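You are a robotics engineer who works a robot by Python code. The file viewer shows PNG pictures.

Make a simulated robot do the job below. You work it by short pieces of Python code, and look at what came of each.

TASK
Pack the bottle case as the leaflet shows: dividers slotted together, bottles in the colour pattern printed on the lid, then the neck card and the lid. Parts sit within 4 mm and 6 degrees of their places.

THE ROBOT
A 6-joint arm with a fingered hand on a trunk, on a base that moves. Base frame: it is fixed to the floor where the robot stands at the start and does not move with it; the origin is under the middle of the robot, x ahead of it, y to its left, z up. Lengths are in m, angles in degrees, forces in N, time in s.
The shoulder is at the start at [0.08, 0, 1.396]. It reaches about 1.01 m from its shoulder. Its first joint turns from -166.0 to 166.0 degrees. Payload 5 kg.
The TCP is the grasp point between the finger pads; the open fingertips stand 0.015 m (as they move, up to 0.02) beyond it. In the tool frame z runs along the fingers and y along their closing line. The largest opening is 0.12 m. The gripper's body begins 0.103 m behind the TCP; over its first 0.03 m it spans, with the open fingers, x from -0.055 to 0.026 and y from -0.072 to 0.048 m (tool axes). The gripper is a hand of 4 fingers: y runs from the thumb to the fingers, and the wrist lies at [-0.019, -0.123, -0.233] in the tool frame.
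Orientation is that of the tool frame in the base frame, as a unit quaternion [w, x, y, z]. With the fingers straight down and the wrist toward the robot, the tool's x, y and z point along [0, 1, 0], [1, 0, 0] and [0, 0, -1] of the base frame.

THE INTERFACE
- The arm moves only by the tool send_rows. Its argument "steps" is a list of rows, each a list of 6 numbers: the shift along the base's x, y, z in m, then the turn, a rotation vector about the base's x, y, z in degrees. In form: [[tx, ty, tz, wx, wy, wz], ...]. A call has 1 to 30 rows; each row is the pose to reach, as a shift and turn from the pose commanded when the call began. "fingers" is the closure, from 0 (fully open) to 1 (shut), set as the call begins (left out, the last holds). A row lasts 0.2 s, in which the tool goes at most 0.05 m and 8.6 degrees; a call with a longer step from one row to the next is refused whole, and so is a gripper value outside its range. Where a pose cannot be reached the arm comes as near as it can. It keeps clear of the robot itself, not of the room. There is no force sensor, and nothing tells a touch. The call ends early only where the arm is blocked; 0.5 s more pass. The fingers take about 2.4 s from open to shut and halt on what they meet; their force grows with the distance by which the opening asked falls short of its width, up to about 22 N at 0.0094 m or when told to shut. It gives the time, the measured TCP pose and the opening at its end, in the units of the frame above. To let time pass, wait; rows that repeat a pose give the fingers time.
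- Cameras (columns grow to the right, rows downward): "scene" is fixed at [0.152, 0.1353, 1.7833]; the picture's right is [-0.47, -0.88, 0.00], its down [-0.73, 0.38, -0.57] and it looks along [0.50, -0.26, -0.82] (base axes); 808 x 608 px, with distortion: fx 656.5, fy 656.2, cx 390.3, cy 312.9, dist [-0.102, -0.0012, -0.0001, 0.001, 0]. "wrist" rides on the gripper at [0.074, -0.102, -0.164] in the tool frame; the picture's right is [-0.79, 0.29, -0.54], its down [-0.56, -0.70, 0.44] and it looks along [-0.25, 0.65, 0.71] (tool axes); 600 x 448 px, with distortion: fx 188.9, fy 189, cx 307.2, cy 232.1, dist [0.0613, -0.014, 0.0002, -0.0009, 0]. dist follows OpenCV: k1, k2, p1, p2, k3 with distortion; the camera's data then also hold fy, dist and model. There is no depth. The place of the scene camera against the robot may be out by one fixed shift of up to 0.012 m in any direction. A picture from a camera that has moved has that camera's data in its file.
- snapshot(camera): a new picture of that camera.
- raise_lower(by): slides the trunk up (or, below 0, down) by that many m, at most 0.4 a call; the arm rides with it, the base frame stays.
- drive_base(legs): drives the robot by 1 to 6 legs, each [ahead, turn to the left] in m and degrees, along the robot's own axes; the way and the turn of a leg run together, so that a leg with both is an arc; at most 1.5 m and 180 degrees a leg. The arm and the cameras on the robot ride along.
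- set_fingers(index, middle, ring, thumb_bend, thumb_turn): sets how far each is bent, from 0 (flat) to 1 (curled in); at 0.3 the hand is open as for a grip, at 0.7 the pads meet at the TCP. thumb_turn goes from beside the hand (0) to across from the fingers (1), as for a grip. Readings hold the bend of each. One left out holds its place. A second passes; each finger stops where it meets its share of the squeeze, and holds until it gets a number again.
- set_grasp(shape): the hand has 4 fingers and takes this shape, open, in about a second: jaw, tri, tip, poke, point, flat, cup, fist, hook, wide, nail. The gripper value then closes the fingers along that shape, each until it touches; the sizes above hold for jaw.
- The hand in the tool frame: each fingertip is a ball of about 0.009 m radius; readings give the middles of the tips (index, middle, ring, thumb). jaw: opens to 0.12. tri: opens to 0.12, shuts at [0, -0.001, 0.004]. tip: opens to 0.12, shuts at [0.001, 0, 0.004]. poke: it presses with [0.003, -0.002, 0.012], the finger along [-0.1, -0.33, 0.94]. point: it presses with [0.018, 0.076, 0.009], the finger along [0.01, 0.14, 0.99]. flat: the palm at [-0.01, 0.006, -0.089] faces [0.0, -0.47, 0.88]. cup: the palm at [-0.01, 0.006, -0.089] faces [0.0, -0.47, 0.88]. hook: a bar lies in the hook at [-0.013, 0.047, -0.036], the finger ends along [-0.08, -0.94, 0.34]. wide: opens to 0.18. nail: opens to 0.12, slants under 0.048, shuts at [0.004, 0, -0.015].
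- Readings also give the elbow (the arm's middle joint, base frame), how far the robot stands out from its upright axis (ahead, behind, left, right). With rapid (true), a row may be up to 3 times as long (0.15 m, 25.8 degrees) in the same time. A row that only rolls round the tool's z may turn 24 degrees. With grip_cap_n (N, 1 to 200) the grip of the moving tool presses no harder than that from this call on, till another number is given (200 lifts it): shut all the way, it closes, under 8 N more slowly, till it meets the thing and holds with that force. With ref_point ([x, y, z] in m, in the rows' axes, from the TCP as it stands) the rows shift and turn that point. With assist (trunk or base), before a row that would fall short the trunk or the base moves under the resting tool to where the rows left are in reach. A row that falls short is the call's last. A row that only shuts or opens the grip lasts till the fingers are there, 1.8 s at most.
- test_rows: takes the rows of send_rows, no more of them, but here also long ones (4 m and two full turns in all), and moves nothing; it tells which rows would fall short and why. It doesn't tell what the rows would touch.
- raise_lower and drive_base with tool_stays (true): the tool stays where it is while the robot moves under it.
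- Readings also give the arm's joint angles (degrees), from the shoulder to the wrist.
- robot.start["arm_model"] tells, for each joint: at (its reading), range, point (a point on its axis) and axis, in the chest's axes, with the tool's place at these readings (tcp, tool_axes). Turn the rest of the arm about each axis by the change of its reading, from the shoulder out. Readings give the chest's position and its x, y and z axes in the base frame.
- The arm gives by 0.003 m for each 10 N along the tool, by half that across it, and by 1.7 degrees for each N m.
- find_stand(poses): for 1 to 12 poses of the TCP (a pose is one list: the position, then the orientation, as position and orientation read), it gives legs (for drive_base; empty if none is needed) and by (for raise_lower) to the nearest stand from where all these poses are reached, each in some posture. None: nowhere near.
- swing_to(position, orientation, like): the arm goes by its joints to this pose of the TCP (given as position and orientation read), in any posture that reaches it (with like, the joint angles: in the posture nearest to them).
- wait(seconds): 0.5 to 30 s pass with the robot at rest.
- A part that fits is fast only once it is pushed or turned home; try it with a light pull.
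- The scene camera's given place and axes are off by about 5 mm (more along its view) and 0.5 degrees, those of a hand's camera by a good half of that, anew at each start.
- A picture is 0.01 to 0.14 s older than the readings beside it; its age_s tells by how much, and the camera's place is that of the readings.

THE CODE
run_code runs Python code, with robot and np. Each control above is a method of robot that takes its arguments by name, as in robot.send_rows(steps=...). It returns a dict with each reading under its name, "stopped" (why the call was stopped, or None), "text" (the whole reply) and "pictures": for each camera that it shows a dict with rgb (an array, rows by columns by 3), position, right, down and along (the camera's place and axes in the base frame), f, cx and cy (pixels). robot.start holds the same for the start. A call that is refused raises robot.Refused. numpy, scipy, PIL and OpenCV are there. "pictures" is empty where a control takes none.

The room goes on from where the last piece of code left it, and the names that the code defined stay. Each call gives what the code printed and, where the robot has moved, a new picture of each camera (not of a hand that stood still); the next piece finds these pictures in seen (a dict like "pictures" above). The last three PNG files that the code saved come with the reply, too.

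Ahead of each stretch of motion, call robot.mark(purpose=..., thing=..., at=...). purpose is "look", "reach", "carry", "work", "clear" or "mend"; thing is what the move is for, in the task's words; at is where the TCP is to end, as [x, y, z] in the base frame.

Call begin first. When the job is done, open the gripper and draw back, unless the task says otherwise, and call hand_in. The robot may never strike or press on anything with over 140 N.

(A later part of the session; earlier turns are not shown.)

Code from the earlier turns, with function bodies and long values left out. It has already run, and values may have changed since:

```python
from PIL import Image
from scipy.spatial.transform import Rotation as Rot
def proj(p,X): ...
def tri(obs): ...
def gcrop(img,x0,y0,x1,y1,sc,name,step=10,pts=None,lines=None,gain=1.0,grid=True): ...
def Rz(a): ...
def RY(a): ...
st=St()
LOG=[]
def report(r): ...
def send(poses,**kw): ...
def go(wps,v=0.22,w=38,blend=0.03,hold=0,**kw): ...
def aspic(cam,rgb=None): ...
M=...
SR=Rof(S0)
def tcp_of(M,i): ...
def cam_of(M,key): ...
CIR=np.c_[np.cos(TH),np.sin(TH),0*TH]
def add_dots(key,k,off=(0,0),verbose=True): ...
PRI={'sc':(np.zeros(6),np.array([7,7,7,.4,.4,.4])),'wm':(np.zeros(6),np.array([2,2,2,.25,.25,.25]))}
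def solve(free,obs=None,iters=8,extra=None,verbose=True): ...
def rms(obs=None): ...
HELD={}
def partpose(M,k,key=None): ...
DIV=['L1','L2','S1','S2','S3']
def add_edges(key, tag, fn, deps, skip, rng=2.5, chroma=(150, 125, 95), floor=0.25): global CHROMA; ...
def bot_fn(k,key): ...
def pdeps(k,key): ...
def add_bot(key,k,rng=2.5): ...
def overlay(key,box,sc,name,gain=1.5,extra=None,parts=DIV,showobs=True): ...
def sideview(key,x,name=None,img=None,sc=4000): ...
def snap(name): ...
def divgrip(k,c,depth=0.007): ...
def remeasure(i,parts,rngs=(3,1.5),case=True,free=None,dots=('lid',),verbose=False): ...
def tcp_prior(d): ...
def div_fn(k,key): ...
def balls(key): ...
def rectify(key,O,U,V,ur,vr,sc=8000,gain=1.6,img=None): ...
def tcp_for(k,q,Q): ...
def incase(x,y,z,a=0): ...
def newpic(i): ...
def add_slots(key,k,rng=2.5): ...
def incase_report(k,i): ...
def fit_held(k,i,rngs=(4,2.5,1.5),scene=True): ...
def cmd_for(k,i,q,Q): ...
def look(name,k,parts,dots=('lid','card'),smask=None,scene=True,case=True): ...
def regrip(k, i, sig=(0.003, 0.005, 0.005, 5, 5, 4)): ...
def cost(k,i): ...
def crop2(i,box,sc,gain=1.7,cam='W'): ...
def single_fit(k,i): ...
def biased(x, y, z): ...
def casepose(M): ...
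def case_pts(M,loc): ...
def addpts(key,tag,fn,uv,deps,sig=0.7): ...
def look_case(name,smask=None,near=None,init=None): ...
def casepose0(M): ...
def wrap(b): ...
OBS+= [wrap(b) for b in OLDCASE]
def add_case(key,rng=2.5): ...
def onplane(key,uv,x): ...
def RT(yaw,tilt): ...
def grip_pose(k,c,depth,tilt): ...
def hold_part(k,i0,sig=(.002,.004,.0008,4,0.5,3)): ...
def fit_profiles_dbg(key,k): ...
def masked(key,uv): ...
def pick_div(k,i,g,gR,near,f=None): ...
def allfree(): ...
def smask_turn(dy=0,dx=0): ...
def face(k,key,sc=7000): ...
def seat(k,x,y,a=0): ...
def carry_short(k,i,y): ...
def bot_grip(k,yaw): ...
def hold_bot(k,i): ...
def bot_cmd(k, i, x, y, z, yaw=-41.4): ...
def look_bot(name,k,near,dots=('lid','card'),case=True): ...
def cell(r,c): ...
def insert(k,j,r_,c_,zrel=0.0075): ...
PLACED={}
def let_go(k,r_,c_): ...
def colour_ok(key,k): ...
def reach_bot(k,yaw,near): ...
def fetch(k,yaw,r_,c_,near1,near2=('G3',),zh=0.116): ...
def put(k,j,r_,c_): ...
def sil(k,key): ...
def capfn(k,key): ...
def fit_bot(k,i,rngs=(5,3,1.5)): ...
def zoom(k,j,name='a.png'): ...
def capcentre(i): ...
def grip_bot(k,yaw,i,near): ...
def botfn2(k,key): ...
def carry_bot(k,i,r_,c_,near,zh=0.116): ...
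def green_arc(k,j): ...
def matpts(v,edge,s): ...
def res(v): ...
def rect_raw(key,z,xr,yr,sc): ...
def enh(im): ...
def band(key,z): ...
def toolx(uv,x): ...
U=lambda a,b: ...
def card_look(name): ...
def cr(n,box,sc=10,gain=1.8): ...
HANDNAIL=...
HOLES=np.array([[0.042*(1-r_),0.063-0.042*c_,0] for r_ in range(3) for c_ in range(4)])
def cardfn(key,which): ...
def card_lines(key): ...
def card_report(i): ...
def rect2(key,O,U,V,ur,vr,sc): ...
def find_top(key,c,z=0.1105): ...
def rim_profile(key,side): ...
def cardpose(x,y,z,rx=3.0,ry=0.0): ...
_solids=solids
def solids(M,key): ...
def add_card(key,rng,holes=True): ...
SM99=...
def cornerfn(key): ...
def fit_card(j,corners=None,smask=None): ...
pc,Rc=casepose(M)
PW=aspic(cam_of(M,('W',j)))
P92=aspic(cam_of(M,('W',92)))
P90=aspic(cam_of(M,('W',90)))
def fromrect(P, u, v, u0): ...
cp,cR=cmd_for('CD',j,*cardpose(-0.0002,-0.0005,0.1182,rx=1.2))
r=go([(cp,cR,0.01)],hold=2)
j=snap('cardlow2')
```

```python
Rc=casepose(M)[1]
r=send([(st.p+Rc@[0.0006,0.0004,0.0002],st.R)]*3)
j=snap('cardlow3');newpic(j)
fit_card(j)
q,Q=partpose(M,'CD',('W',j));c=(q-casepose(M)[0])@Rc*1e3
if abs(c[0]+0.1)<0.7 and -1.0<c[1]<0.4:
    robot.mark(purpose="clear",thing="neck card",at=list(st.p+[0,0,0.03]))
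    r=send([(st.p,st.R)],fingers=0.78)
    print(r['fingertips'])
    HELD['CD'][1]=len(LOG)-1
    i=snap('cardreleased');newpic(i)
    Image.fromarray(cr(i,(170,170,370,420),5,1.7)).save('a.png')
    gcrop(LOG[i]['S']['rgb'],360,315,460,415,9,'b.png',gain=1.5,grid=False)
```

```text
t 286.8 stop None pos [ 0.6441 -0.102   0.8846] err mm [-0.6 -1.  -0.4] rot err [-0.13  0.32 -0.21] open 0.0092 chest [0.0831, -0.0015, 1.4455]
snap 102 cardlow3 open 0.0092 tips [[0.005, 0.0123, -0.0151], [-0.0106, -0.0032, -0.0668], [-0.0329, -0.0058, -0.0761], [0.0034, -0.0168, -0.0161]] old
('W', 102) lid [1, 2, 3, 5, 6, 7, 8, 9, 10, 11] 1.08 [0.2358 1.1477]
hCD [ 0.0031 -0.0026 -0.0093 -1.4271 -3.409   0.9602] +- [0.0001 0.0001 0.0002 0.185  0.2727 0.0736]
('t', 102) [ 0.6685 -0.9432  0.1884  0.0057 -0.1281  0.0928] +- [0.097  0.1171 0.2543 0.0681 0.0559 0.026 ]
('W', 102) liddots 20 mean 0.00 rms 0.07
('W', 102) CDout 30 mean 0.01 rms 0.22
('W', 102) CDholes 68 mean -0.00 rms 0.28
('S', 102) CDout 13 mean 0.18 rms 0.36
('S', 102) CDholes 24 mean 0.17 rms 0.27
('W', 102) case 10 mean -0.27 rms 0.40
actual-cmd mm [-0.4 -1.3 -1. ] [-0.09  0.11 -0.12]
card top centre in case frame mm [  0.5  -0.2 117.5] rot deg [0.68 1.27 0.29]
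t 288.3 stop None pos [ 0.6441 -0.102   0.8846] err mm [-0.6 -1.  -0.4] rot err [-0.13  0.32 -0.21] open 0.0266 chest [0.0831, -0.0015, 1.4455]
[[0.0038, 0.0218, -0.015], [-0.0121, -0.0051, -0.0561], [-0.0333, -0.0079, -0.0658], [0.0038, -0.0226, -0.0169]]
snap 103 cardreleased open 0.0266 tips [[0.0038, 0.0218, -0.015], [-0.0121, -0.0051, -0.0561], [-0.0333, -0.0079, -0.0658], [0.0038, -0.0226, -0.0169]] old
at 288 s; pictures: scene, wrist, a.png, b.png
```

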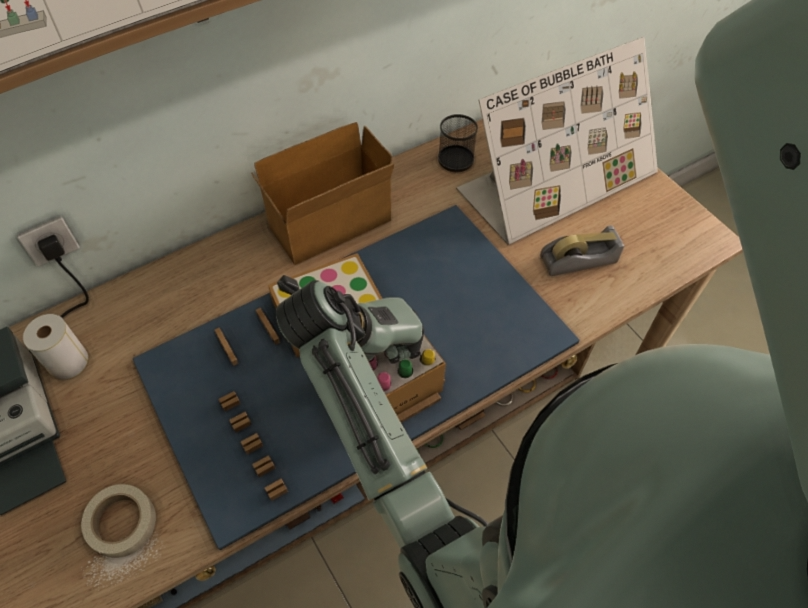

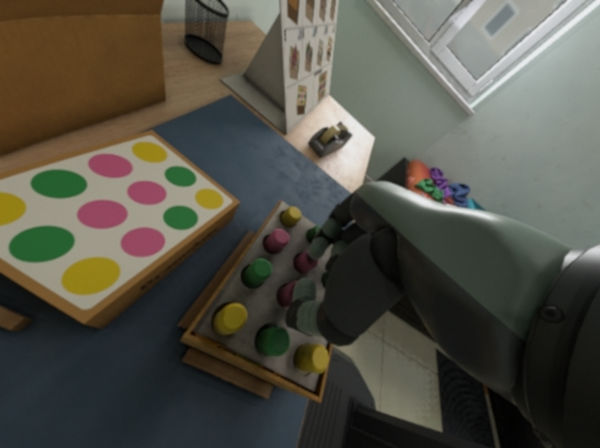

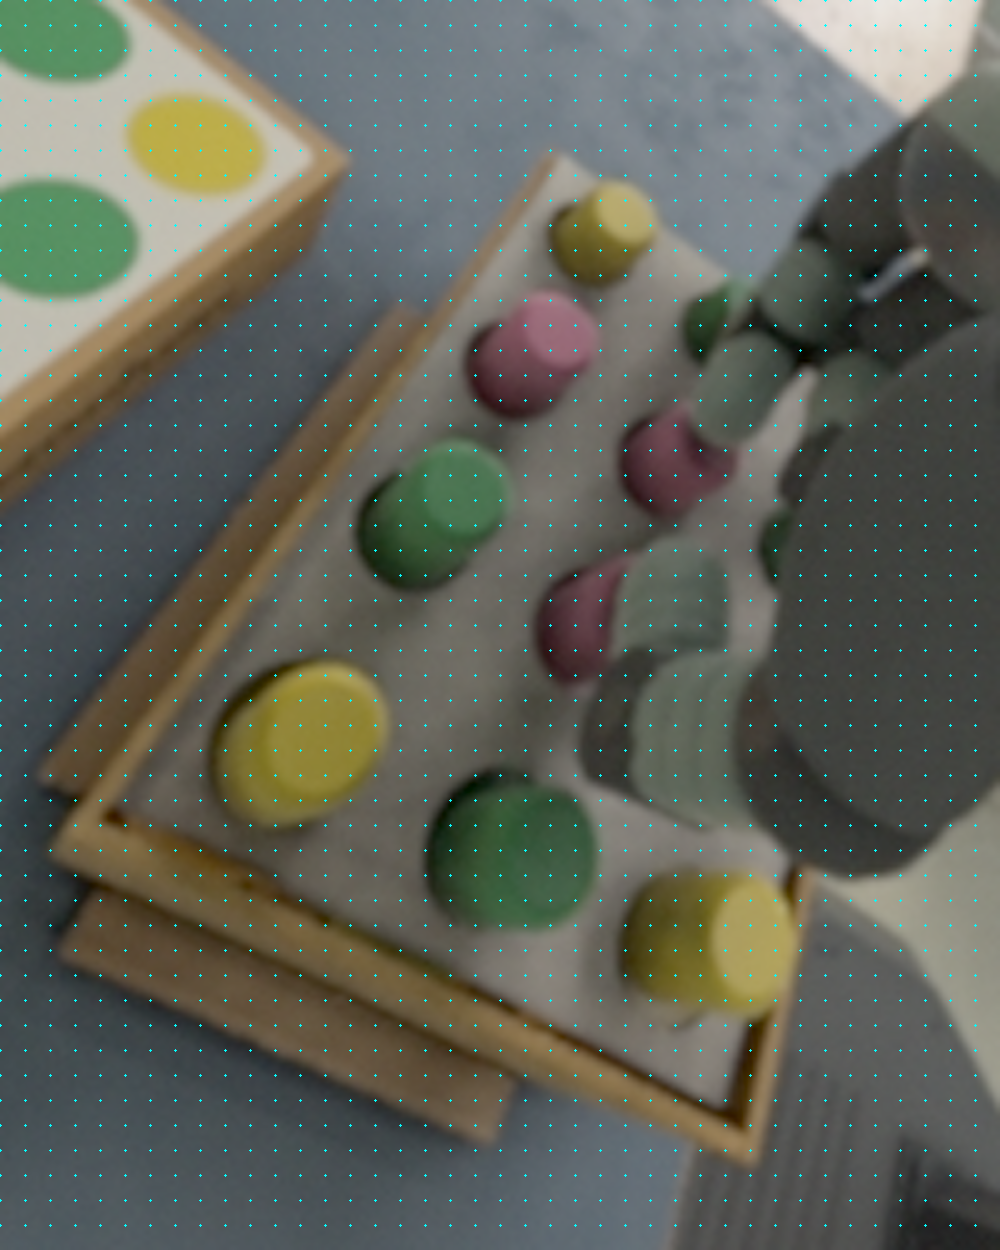

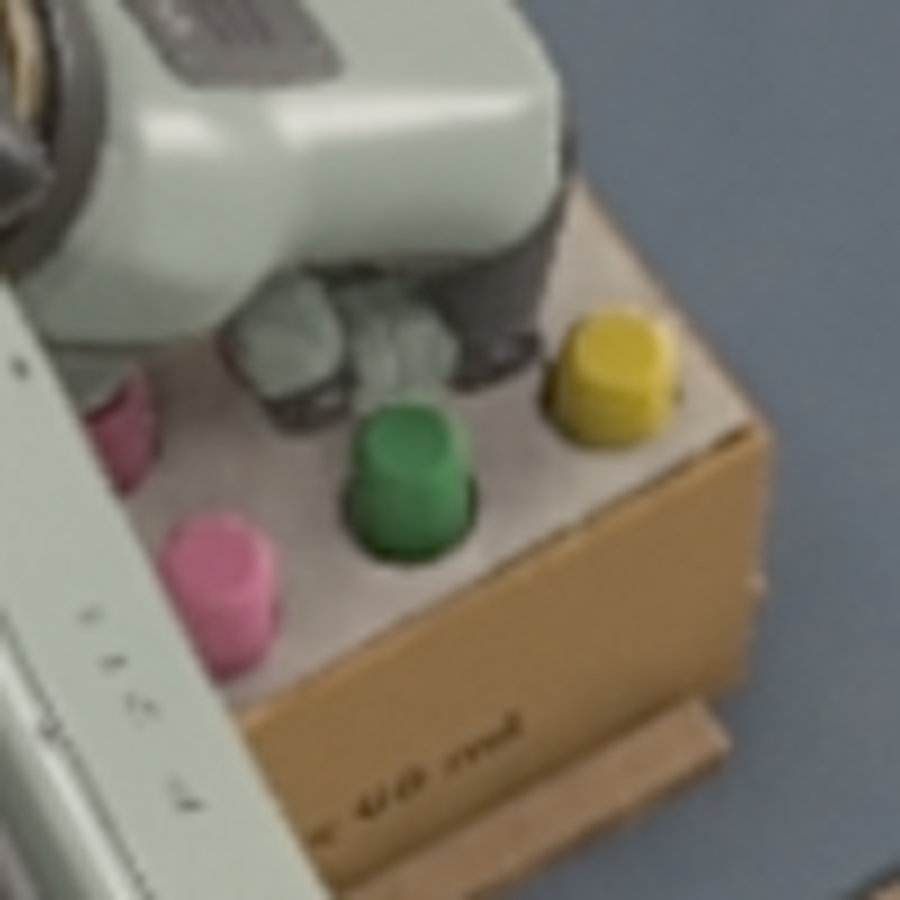

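```python
OBS[:]=[b for b in OBS if not b['tag'].startswith('CD')]
key=('W',i);LOG[i]['hand']=HANDNAIL;LOG[i]['Smask']=SM99
add_dots(key,'lid');solve([('t',i)],iters=3,verbose=False)
q,Q=incase(0,-0.002,0.0895)
M['CD']=np.array([q[0],q[1],M['case'][2]+M['cx'][5],0.0895,0,-4.0]);PRI['CD']=(M['CD'].copy(),np.array([.002,.002,1,.005,2,3]))
def Wpx(a,b): return (170+a/5-.4,170+b/5-.4)
def Spx(a,b): return (360+a/9-.44,315+b/9-.44)
def cpts(idx):
    def f(M):
        p,R=partpose(M,'CD');hl,hw,_=M['cddim'];return np.array([[hw,-hl,0],[hw,hl,0],[-hw,hl,0],[-hw,-hl,0]])[idx]@R.T+p
    return f
addpts(key,'CDc',cpts([0,1,2]),[Wpx(562,156),Wpx(118,808),Wpx(722,1106)],['CD'])
addpts(('S',i),'CDc',cpts([3]),[Spx(755,424)],['CD'])
solve(['CD'],iters=6)
def add_card(key,rng,holes=True):
    for w in ('out','holes')[:1+holes]: add_edges(key,'CD'+w,cardfn(key,w),pdeps('CD',key)[:1]+['cddim'],('CD',)+tuple(DIV),rng,floor=0.3)
def card_corners():
    pc,Rc=casepose(M);print((cpts([0,1,2,3])(M)-pc)@Rc*1e3)
card_corners()
overlay(key,(170,170,370,420),5,'a.png',parts=[],extra=card_lines(key))
overlay(('S',i),(360,315,460,415),9,'b.png',parts=[],extra=card_lines(('S',i)))
```

```text
('W', 103) lid [1, 2, 3, 5, 6, 7, 8, 9, 10, 11] 1.08 [0.2106 1.1778]
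CD [ 0.6455 -0.1013  3.7196  0.0898 -0.2423 -3.7242] +- [0.0005 0.0003 0.2482 0.001  1.1697 0.9653]
[[ 59.8959 -82.9146  95.365 ]
 [ 59.525   80.0052  84.7604]
 [-61.6273  79.6961  84.2484]
 [-61.2564 -83.2237  94.853 ]]
at 288 s; pictures: a.png, b.png
```

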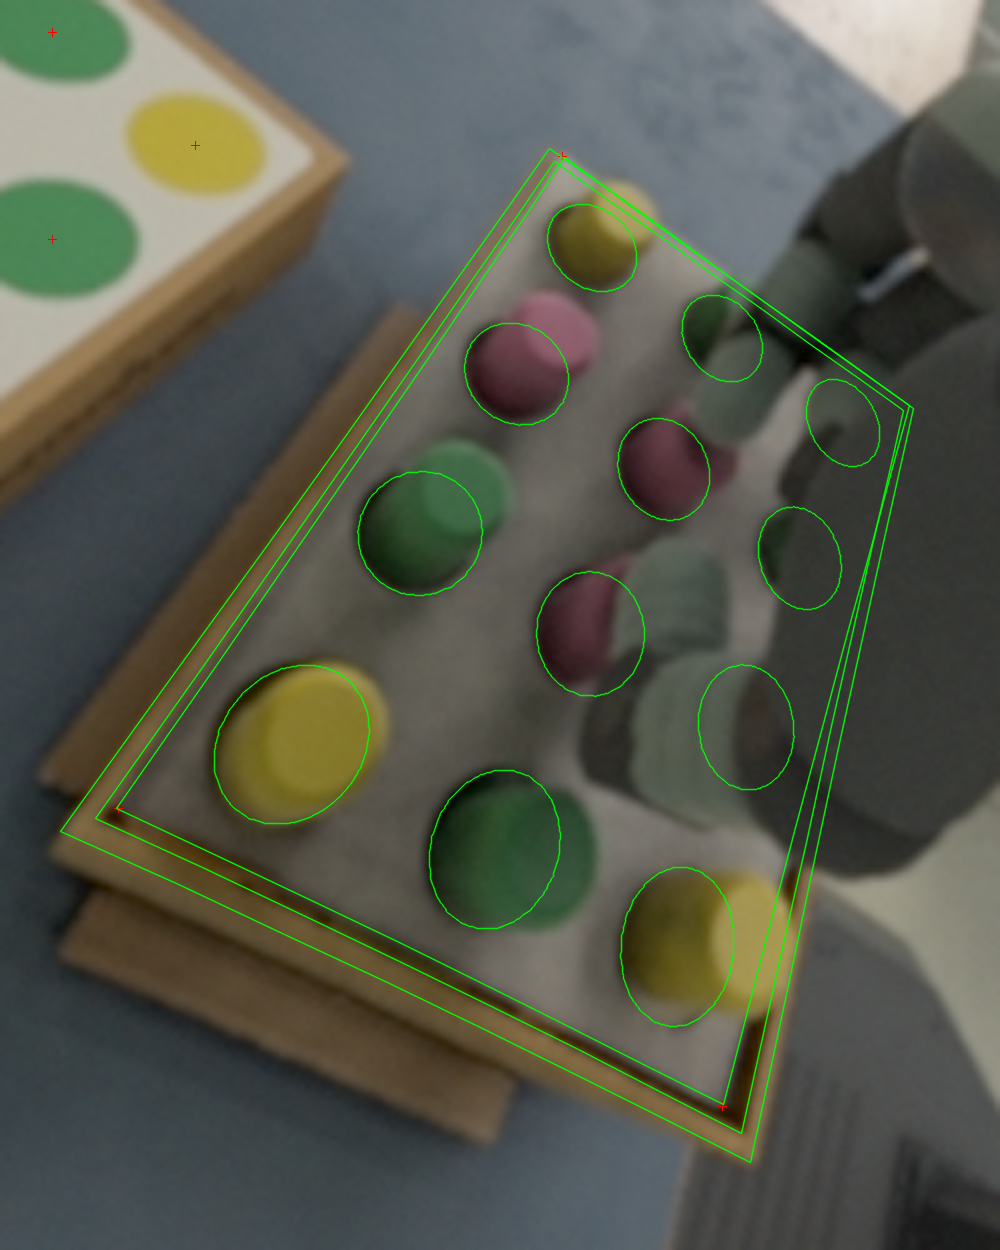

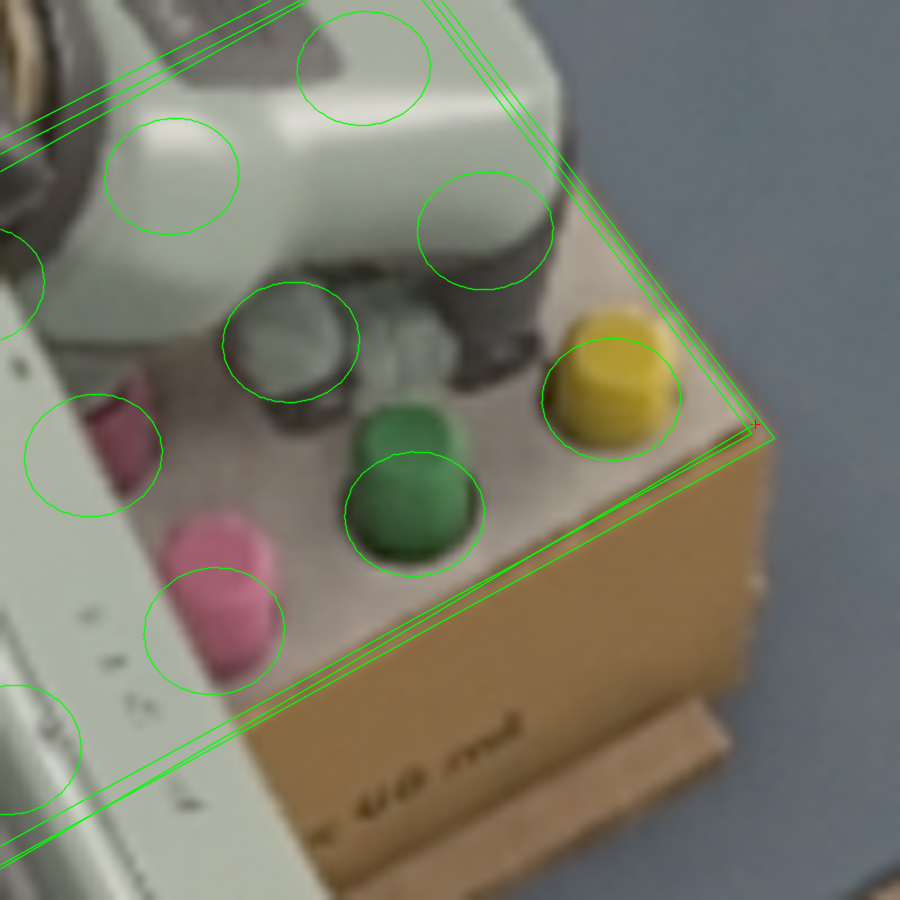

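```python
Rp=RY(M['case'][2]-90)
tp=incase(-0.014,-0.097,0.139)[0]-Rp@[0.003,0,0]
robot.mark(purpose="mend",thing="neck card",at=list(incase(-0.012,-0.084,0.106)[0]))
a=st.p.copy()
r=go([(np.r_[a[:2]+[0,-0.006],0.908],st.R,0.1),(tp,Rp,0.15)],blend=0.015)
r=robot.set_grasp(shape='poke');report(r);print(r['fingertips'],r['bend'])
i=snap('pokehover');newpic(i);key=('W',i)
gcrop(LOG[i]['W']['rgb'],150,170,400,420,4,'a.png',gain=1.6,step=20)
gcrop(LOG[i]['S']['rgb'],330,285,490,445,6,'b.png',gain=1.4)
```

```text
t 290.0 stop None pos [ 0.6346 -0.1984  0.9146] err mm [-0.8 -0.9 -0.4] rot err [ 0.12 -0.11  0.25] open 0.0266 chest [0.0831, -0.0015, 1.4455]
t 291.6 stop None pos [ 0.6351 -0.1983  0.9148] err mm [-0.3 -0.8 -0.2] rot err [ 0.   -0.11  0.25] open 0.0 chest [0.0831, -0.0014, 1.4456]
[[0.0023, 0.0061, 0.0048], [-0.012, -0.005, -0.0495], [-0.033, -0.0075, -0.0608], [0.0135, 0.0005, -0.0465]] [0.69, 0.9, 0.93, 1.0, 0.94]
snap 104 pokehover open 0.0 tips [[0.0023, 0.0061, 0.0048], [-0.012, -0.005, -0.0495], [-0.033, -0.0075, -0.0608], [0.0135, 0.0005, -0.0465]] old
at 292 s; pictures: scene, wrist, a.png, b.png
```

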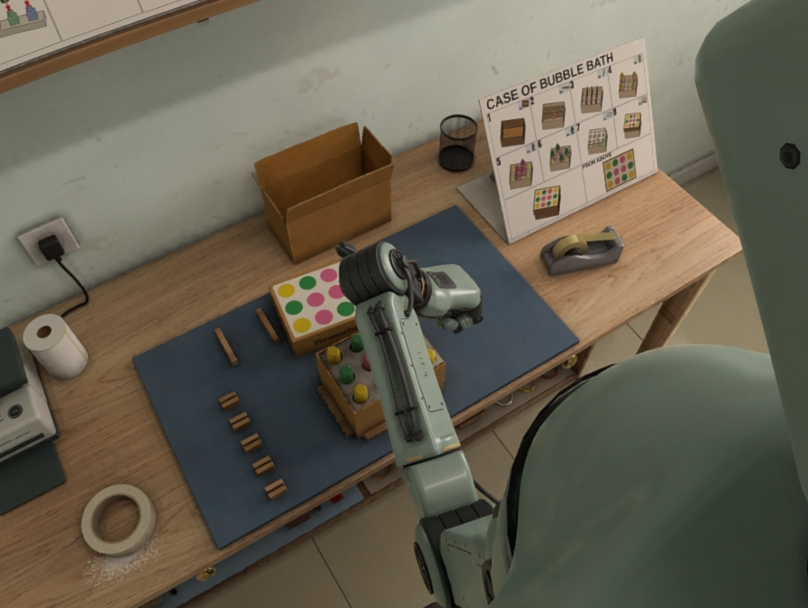

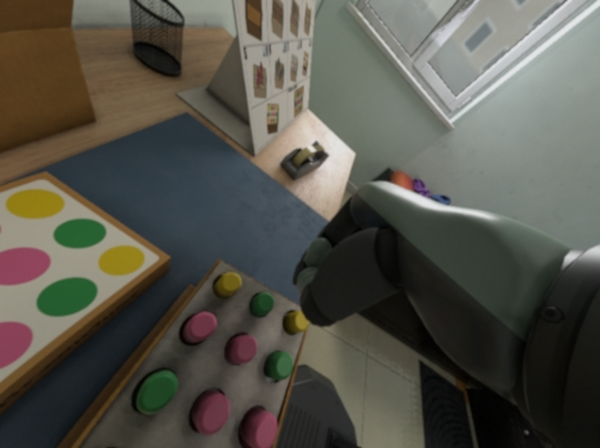

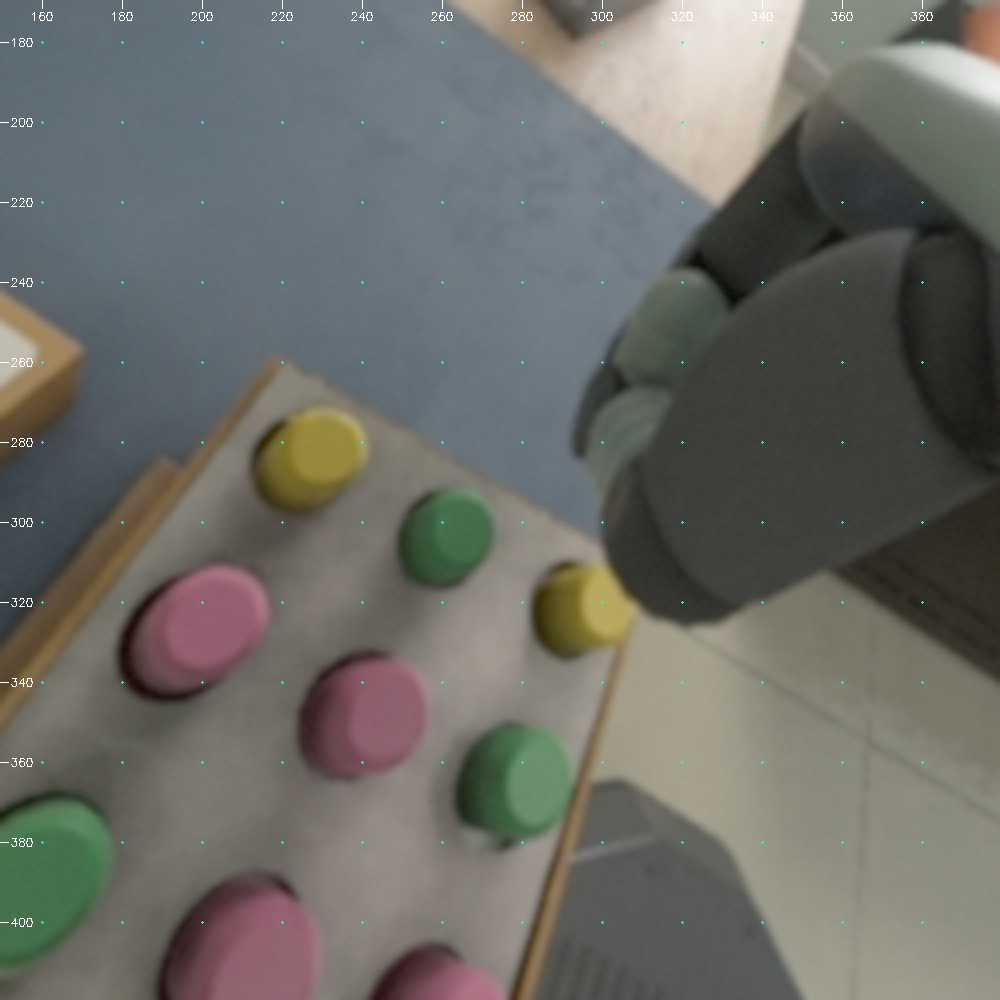

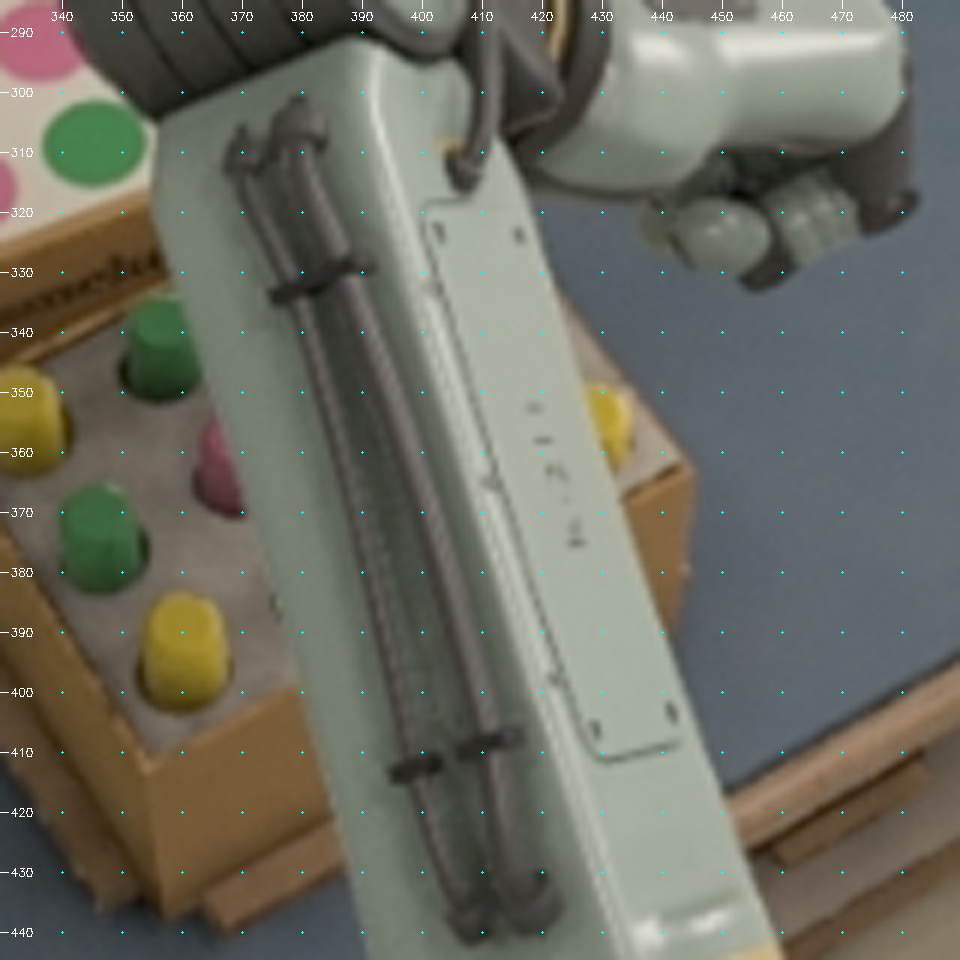

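```python
HANDPOKE=np.array([[600,250],[520,214],[440,200],[385,178],[352,192],[325,222],[300,258],[290,280],[298,305],[308,324],[328,328],[400,295],[440,360],[540,448],[600,448]])
def loc(name,hand,case=True):
    i=snap(name);newpic(i);LOG[i]['hand']=hand;key=('W',i)
    for rng in (3,1.5):
        add_dots(key,'lid',verbose=False)
        if case: add_case(key,rng)
        solve([('t',i)],iters=3,verbose=False)
    p,R=tcp_of(M,i);print('actual-cmd mm',((p-st.p)*1e3).round(1),np.degrees(Rot.from_matrix(R@st.R.T).as_rotvec()).round(2))
    return i
TIP=np.array([0.0025,0.0055,0.0045])
def tipcase(i):
    p,R=tcp_of(M,i);pc,Rc=casepose(M);return (p+R@TIP-pc)@Rc
i=loc('pokehover2',HANDPOKE);print(tipcase(i)*1e3)
d=np.array([-0.014,-0.096,0.1026])-tipcase(i)
r=go([(st.p+Rc@d*[1,1,0.6],st.R,0.08),(st.p+Rc@d,st.R,0.04)],blend=0.008);print(r['fingertips'][0])
i=loc('pokelow',HANDPOKE);print(tipcase(i)*1e3)
overlay(('W',i),(190,200,360,370),6,'a.png',parts=[],extra=balls(('W',i))[:1]+card_lines(('W',i))[:1])
overlay(('S',i),(400,300,490,390),9,'b.png',parts=[],extra=[(lambda X:X+0.009*(np.outer(np.r_[CIR,CIR[:1]][:,0],SR[0])+np.outer(np.r_[CIR,CIR[:1]][:,1],SR[1])))(incase(*tipcase(i))[0])])
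```

```text
snap 105 pokehover2 open 0.0 tips [[0.0023, 0.0061, 0.0048], [-0.012, -0.005, -0.0495], [-0.033, -0.0075, -0.0608], [0.0135, 0.0005, -0.0465]] old
actual-cmd mm [-0.2 -1.4 -0.5] [-0.04 -0.19  0.29]
[ -14.7569 -103.9233  134.0617]
t 293.0 stop None pos [ 0.6351 -0.1903  0.883 ] err mm [-0.6 -0.7 -0.6] rot err [ 0.   -0.11  0.25] open 0.0 chest [0.0831, -0.0016, 1.4455]
[0.0041, 0.0011, 0.0041]
snap 106 pokelow open 0.0 tips [[0.0041, 0.0011, 0.0041], [-0.0108, -0.0049, -0.0546], [-0.033, -0.0076, -0.0651], [0.0084, -0.0043, -0.0484]] old
actual-cmd mm [-0.2 -1.4 -0.7] [-0.05 -0.16  0.24]
[-14.0152 -95.947  102.3153]
at 293 s; pictures: scene, wrist, a.png, b.png
```

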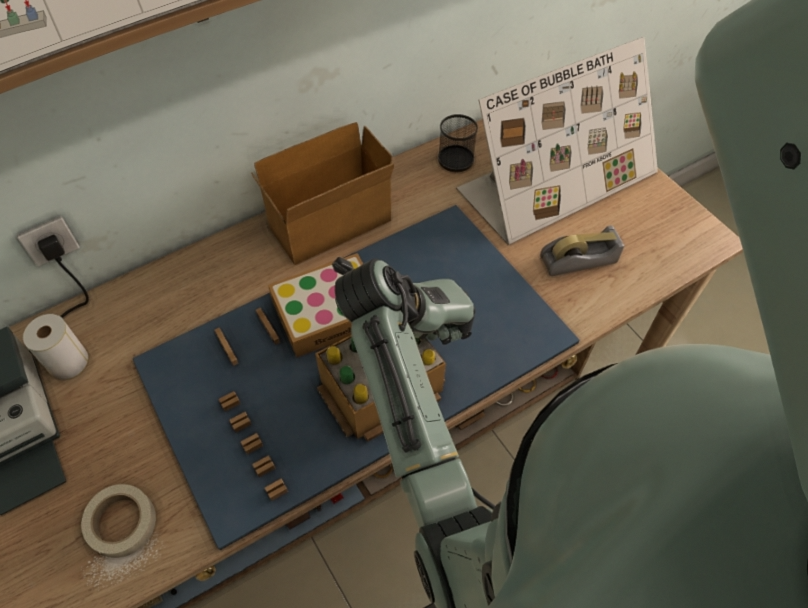

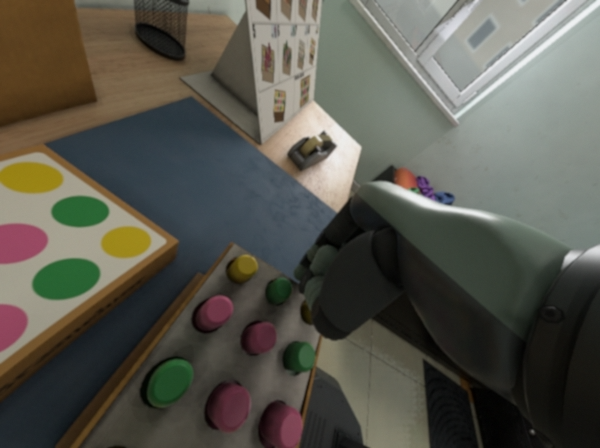

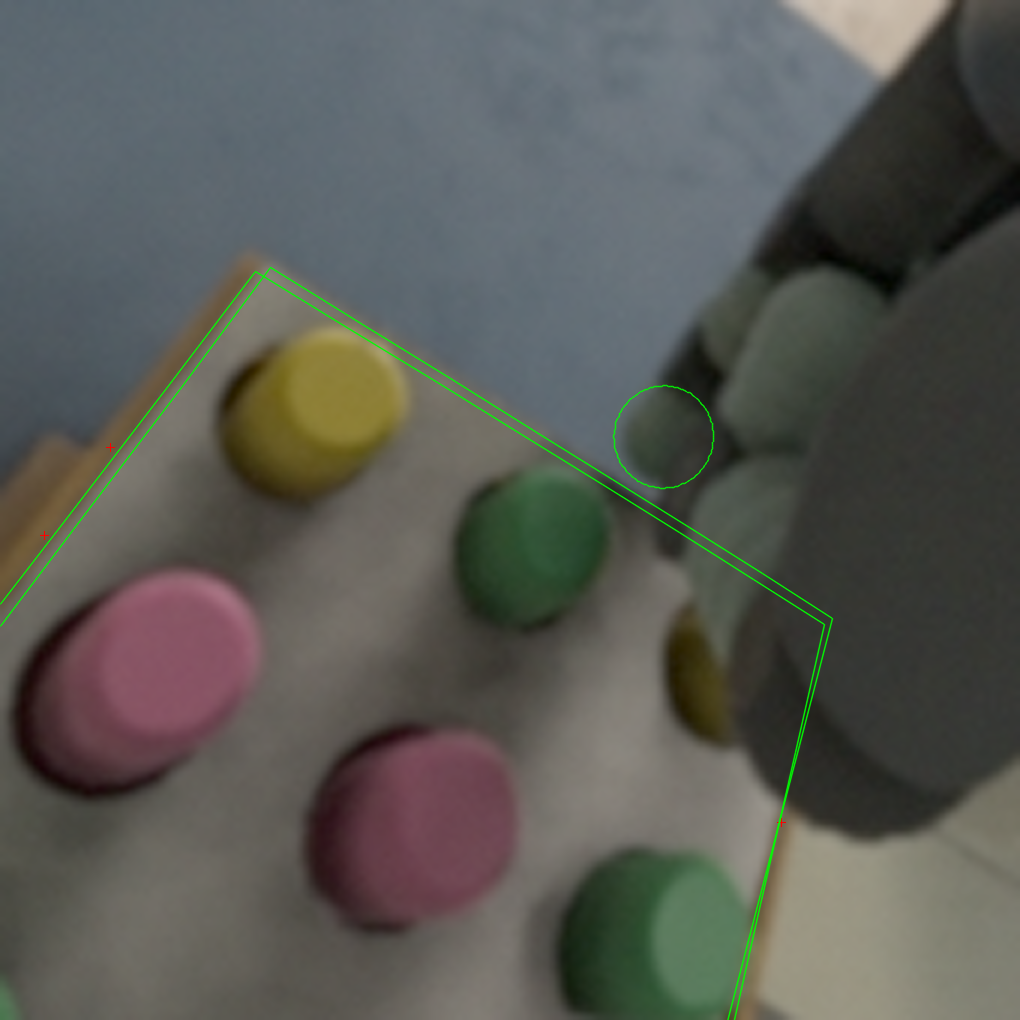

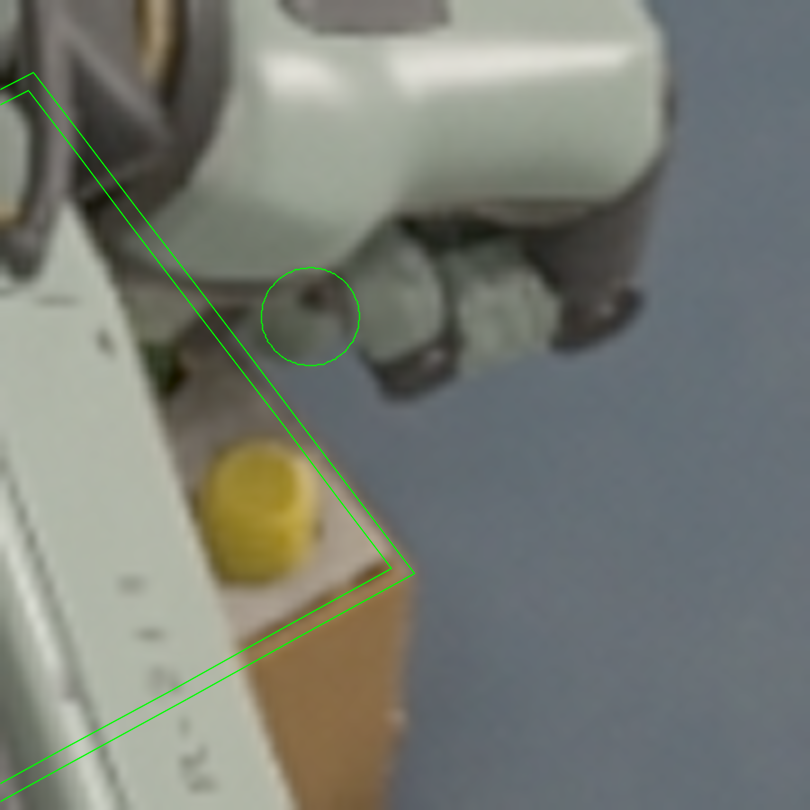

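```python
TIP=np.array([0.0035,0.0012,0.0041]);t0=tipcase(i);print(t0*1e3)
a=st.p.copy()
r=go([(a+Rc@(np.array([-0.013,-0.0905,0.1015])-t0),st.R,0.012),(a+Rc@(np.array([-0.011,-0.0835,0.1015])-t0),st.R,0.012)],blend=0.001,hold=2);print(r['fingertips'][0])
i=loc('poked',HANDPOKE);print(tipcase(i)*1e3)
overlay(('W',i),(190,200,360,370),6,'a.png',parts=[],extra=balls(('W',i))[:1],showobs=False)
gcrop(LOG[i]['S']['rgb'],390,300,480,390,9,'b.png',gain=1.5,grid=False)
```

```text
[-13.0389 -91.6414 102.7137]
t 294.4 stop None pos [ 0.6359 -0.1833  0.8815] err mm [-1.3 -2.  -0.9] rot err [ 0.   -0.11  0.25] open 0.0 chest [0.0831, -0.0016, 1.4455]
[0.0041, 0.0011, 0.0041]
snap 107 poked open 0.0 tips [[0.0041, 0.0011, 0.0041], [-0.0108, -0.0049, -0.0546], [-0.033, -0.0076, -0.0651], [0.0084, -0.0043, -0.0484]] old
actual-cmd mm [-0.6 -1.9 -1.1] [-0.07 -0.19  0.27]
[-11.3811 -83.973  101.1016]
at 294 s; pictures: scene, wrist, a.png, b.png
```

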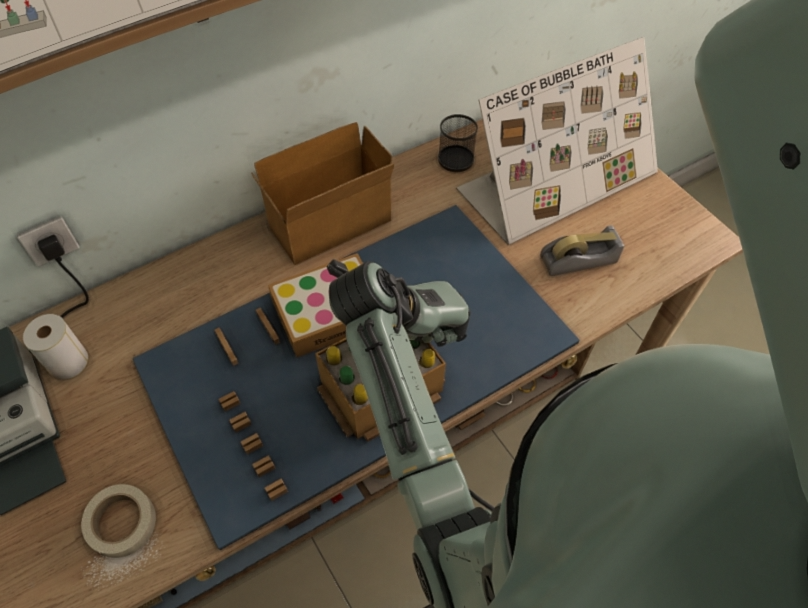

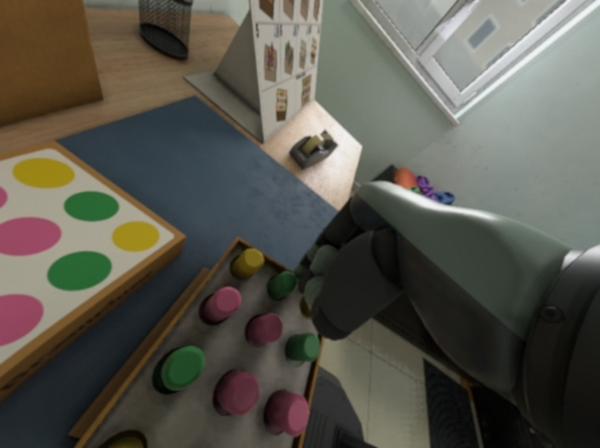

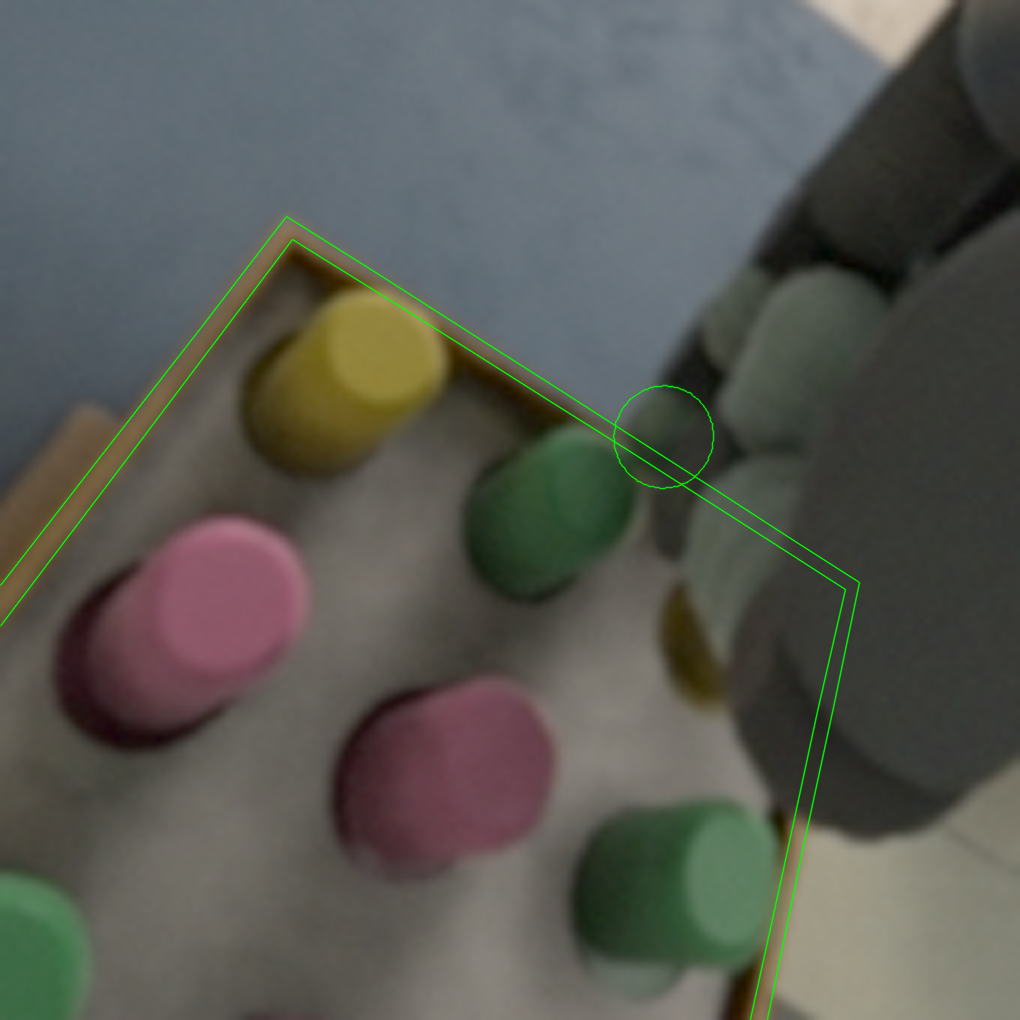

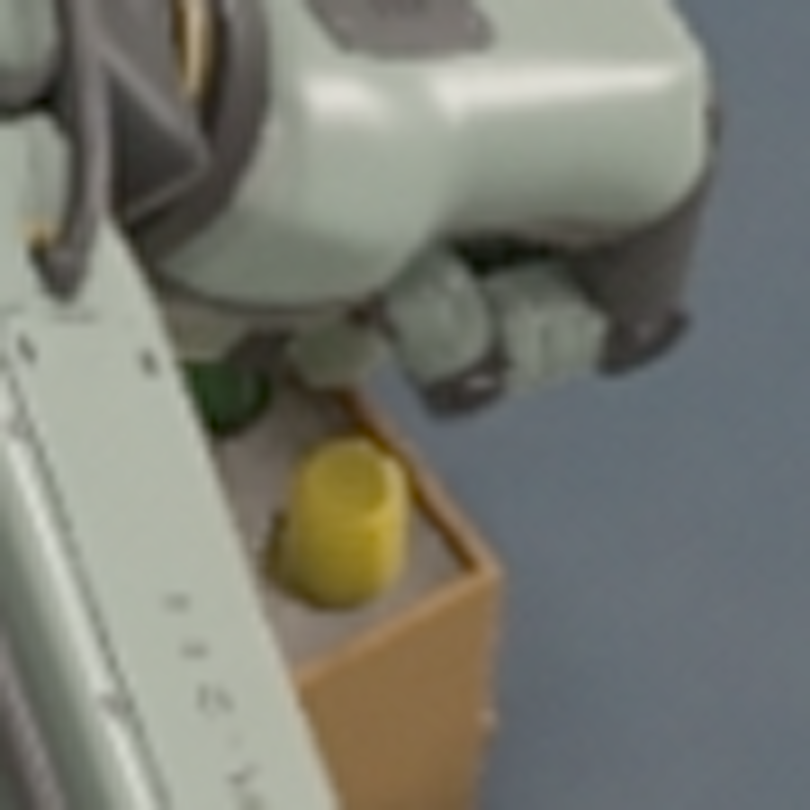

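```python
v=M['lid'];Rw=RY(v[2]);lidc=np.array([v[0],v[1],v[3]])
robot.mark(purpose="clear",thing="neck card",at=list(st.p+[0,-0.006,0.035]))
a=st.p.copy()
r=go([(a+[0,-0.006,0.035],st.R,0.1)])
tp=lidc-Rw@[-0.004,0,0];tp[2]=0.885
robot.mark(purpose="reach",thing="lid",at=[tp[0],tp[1],0.81])
r=go([(np.r_[0.72,-0.17,0.925],Rz(35)@st.R),(tp+[-0.012,-0.008,0.022],Rw),(tp,Rw,0.1)],blend=0.03,grip_cap_n=200)
r=robot.set_grasp(shape='wide');report(r);print(r['fingertips'],r['bend'])
i=snap('lidhover');newpic(i)
gcrop(LOG[i]['W']['rgb'],150,130,450,448,4,'a.png',gain=1.6,step=20)
gcrop(LOG[i]['S']['rgb'],260,200,460,445,5,'b.png',gain=1.4,step=20)
```

```text
t 295.3 stop None pos [ 0.6357 -0.1882  0.9156] err mm [-1.5 -0.9 -1.8] rot err [ 0.   -0.11  0.25] open 0.0 chest [0.083, -0.0016, 1.4455]
t 298.8 stop None pos [ 0.8326 -0.0801  0.8837] err mm [ 0.   0.6 -1.3] rot err [ 0.09  0.24 -0.14] open 0.0 chest [0.0832, -0.0016, 1.4456]
t 299.7 stop None pos [ 0.8325 -0.0801  0.8842] err mm [-0.1  0.6 -0.8] rot err [ 0.08  0.08 -0.14] open 0.1694 chest [0.0832, -0.0015, 1.4456]
[[0.0061, 0.0969, -0.0172], [-0.0133, 0.0955, -0.0177], [-0.0362, 0.0924, -0.0183], [-0.0009, -0.0937, -0.0119]] [0.15, 0.17, 0.17, 0.0, 1.0]
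snap 108 lidhover open 0.1694 tips [[0.0061, 0.0969, -0.0172], [-0.0133, 0.0955, -0.0177], [-0.0362, 0.0924, -0.0183], [-0.0009, -0.0937, -0.0119]] old
at 300 s; pictures: scene, wrist, a.png, b.png
```

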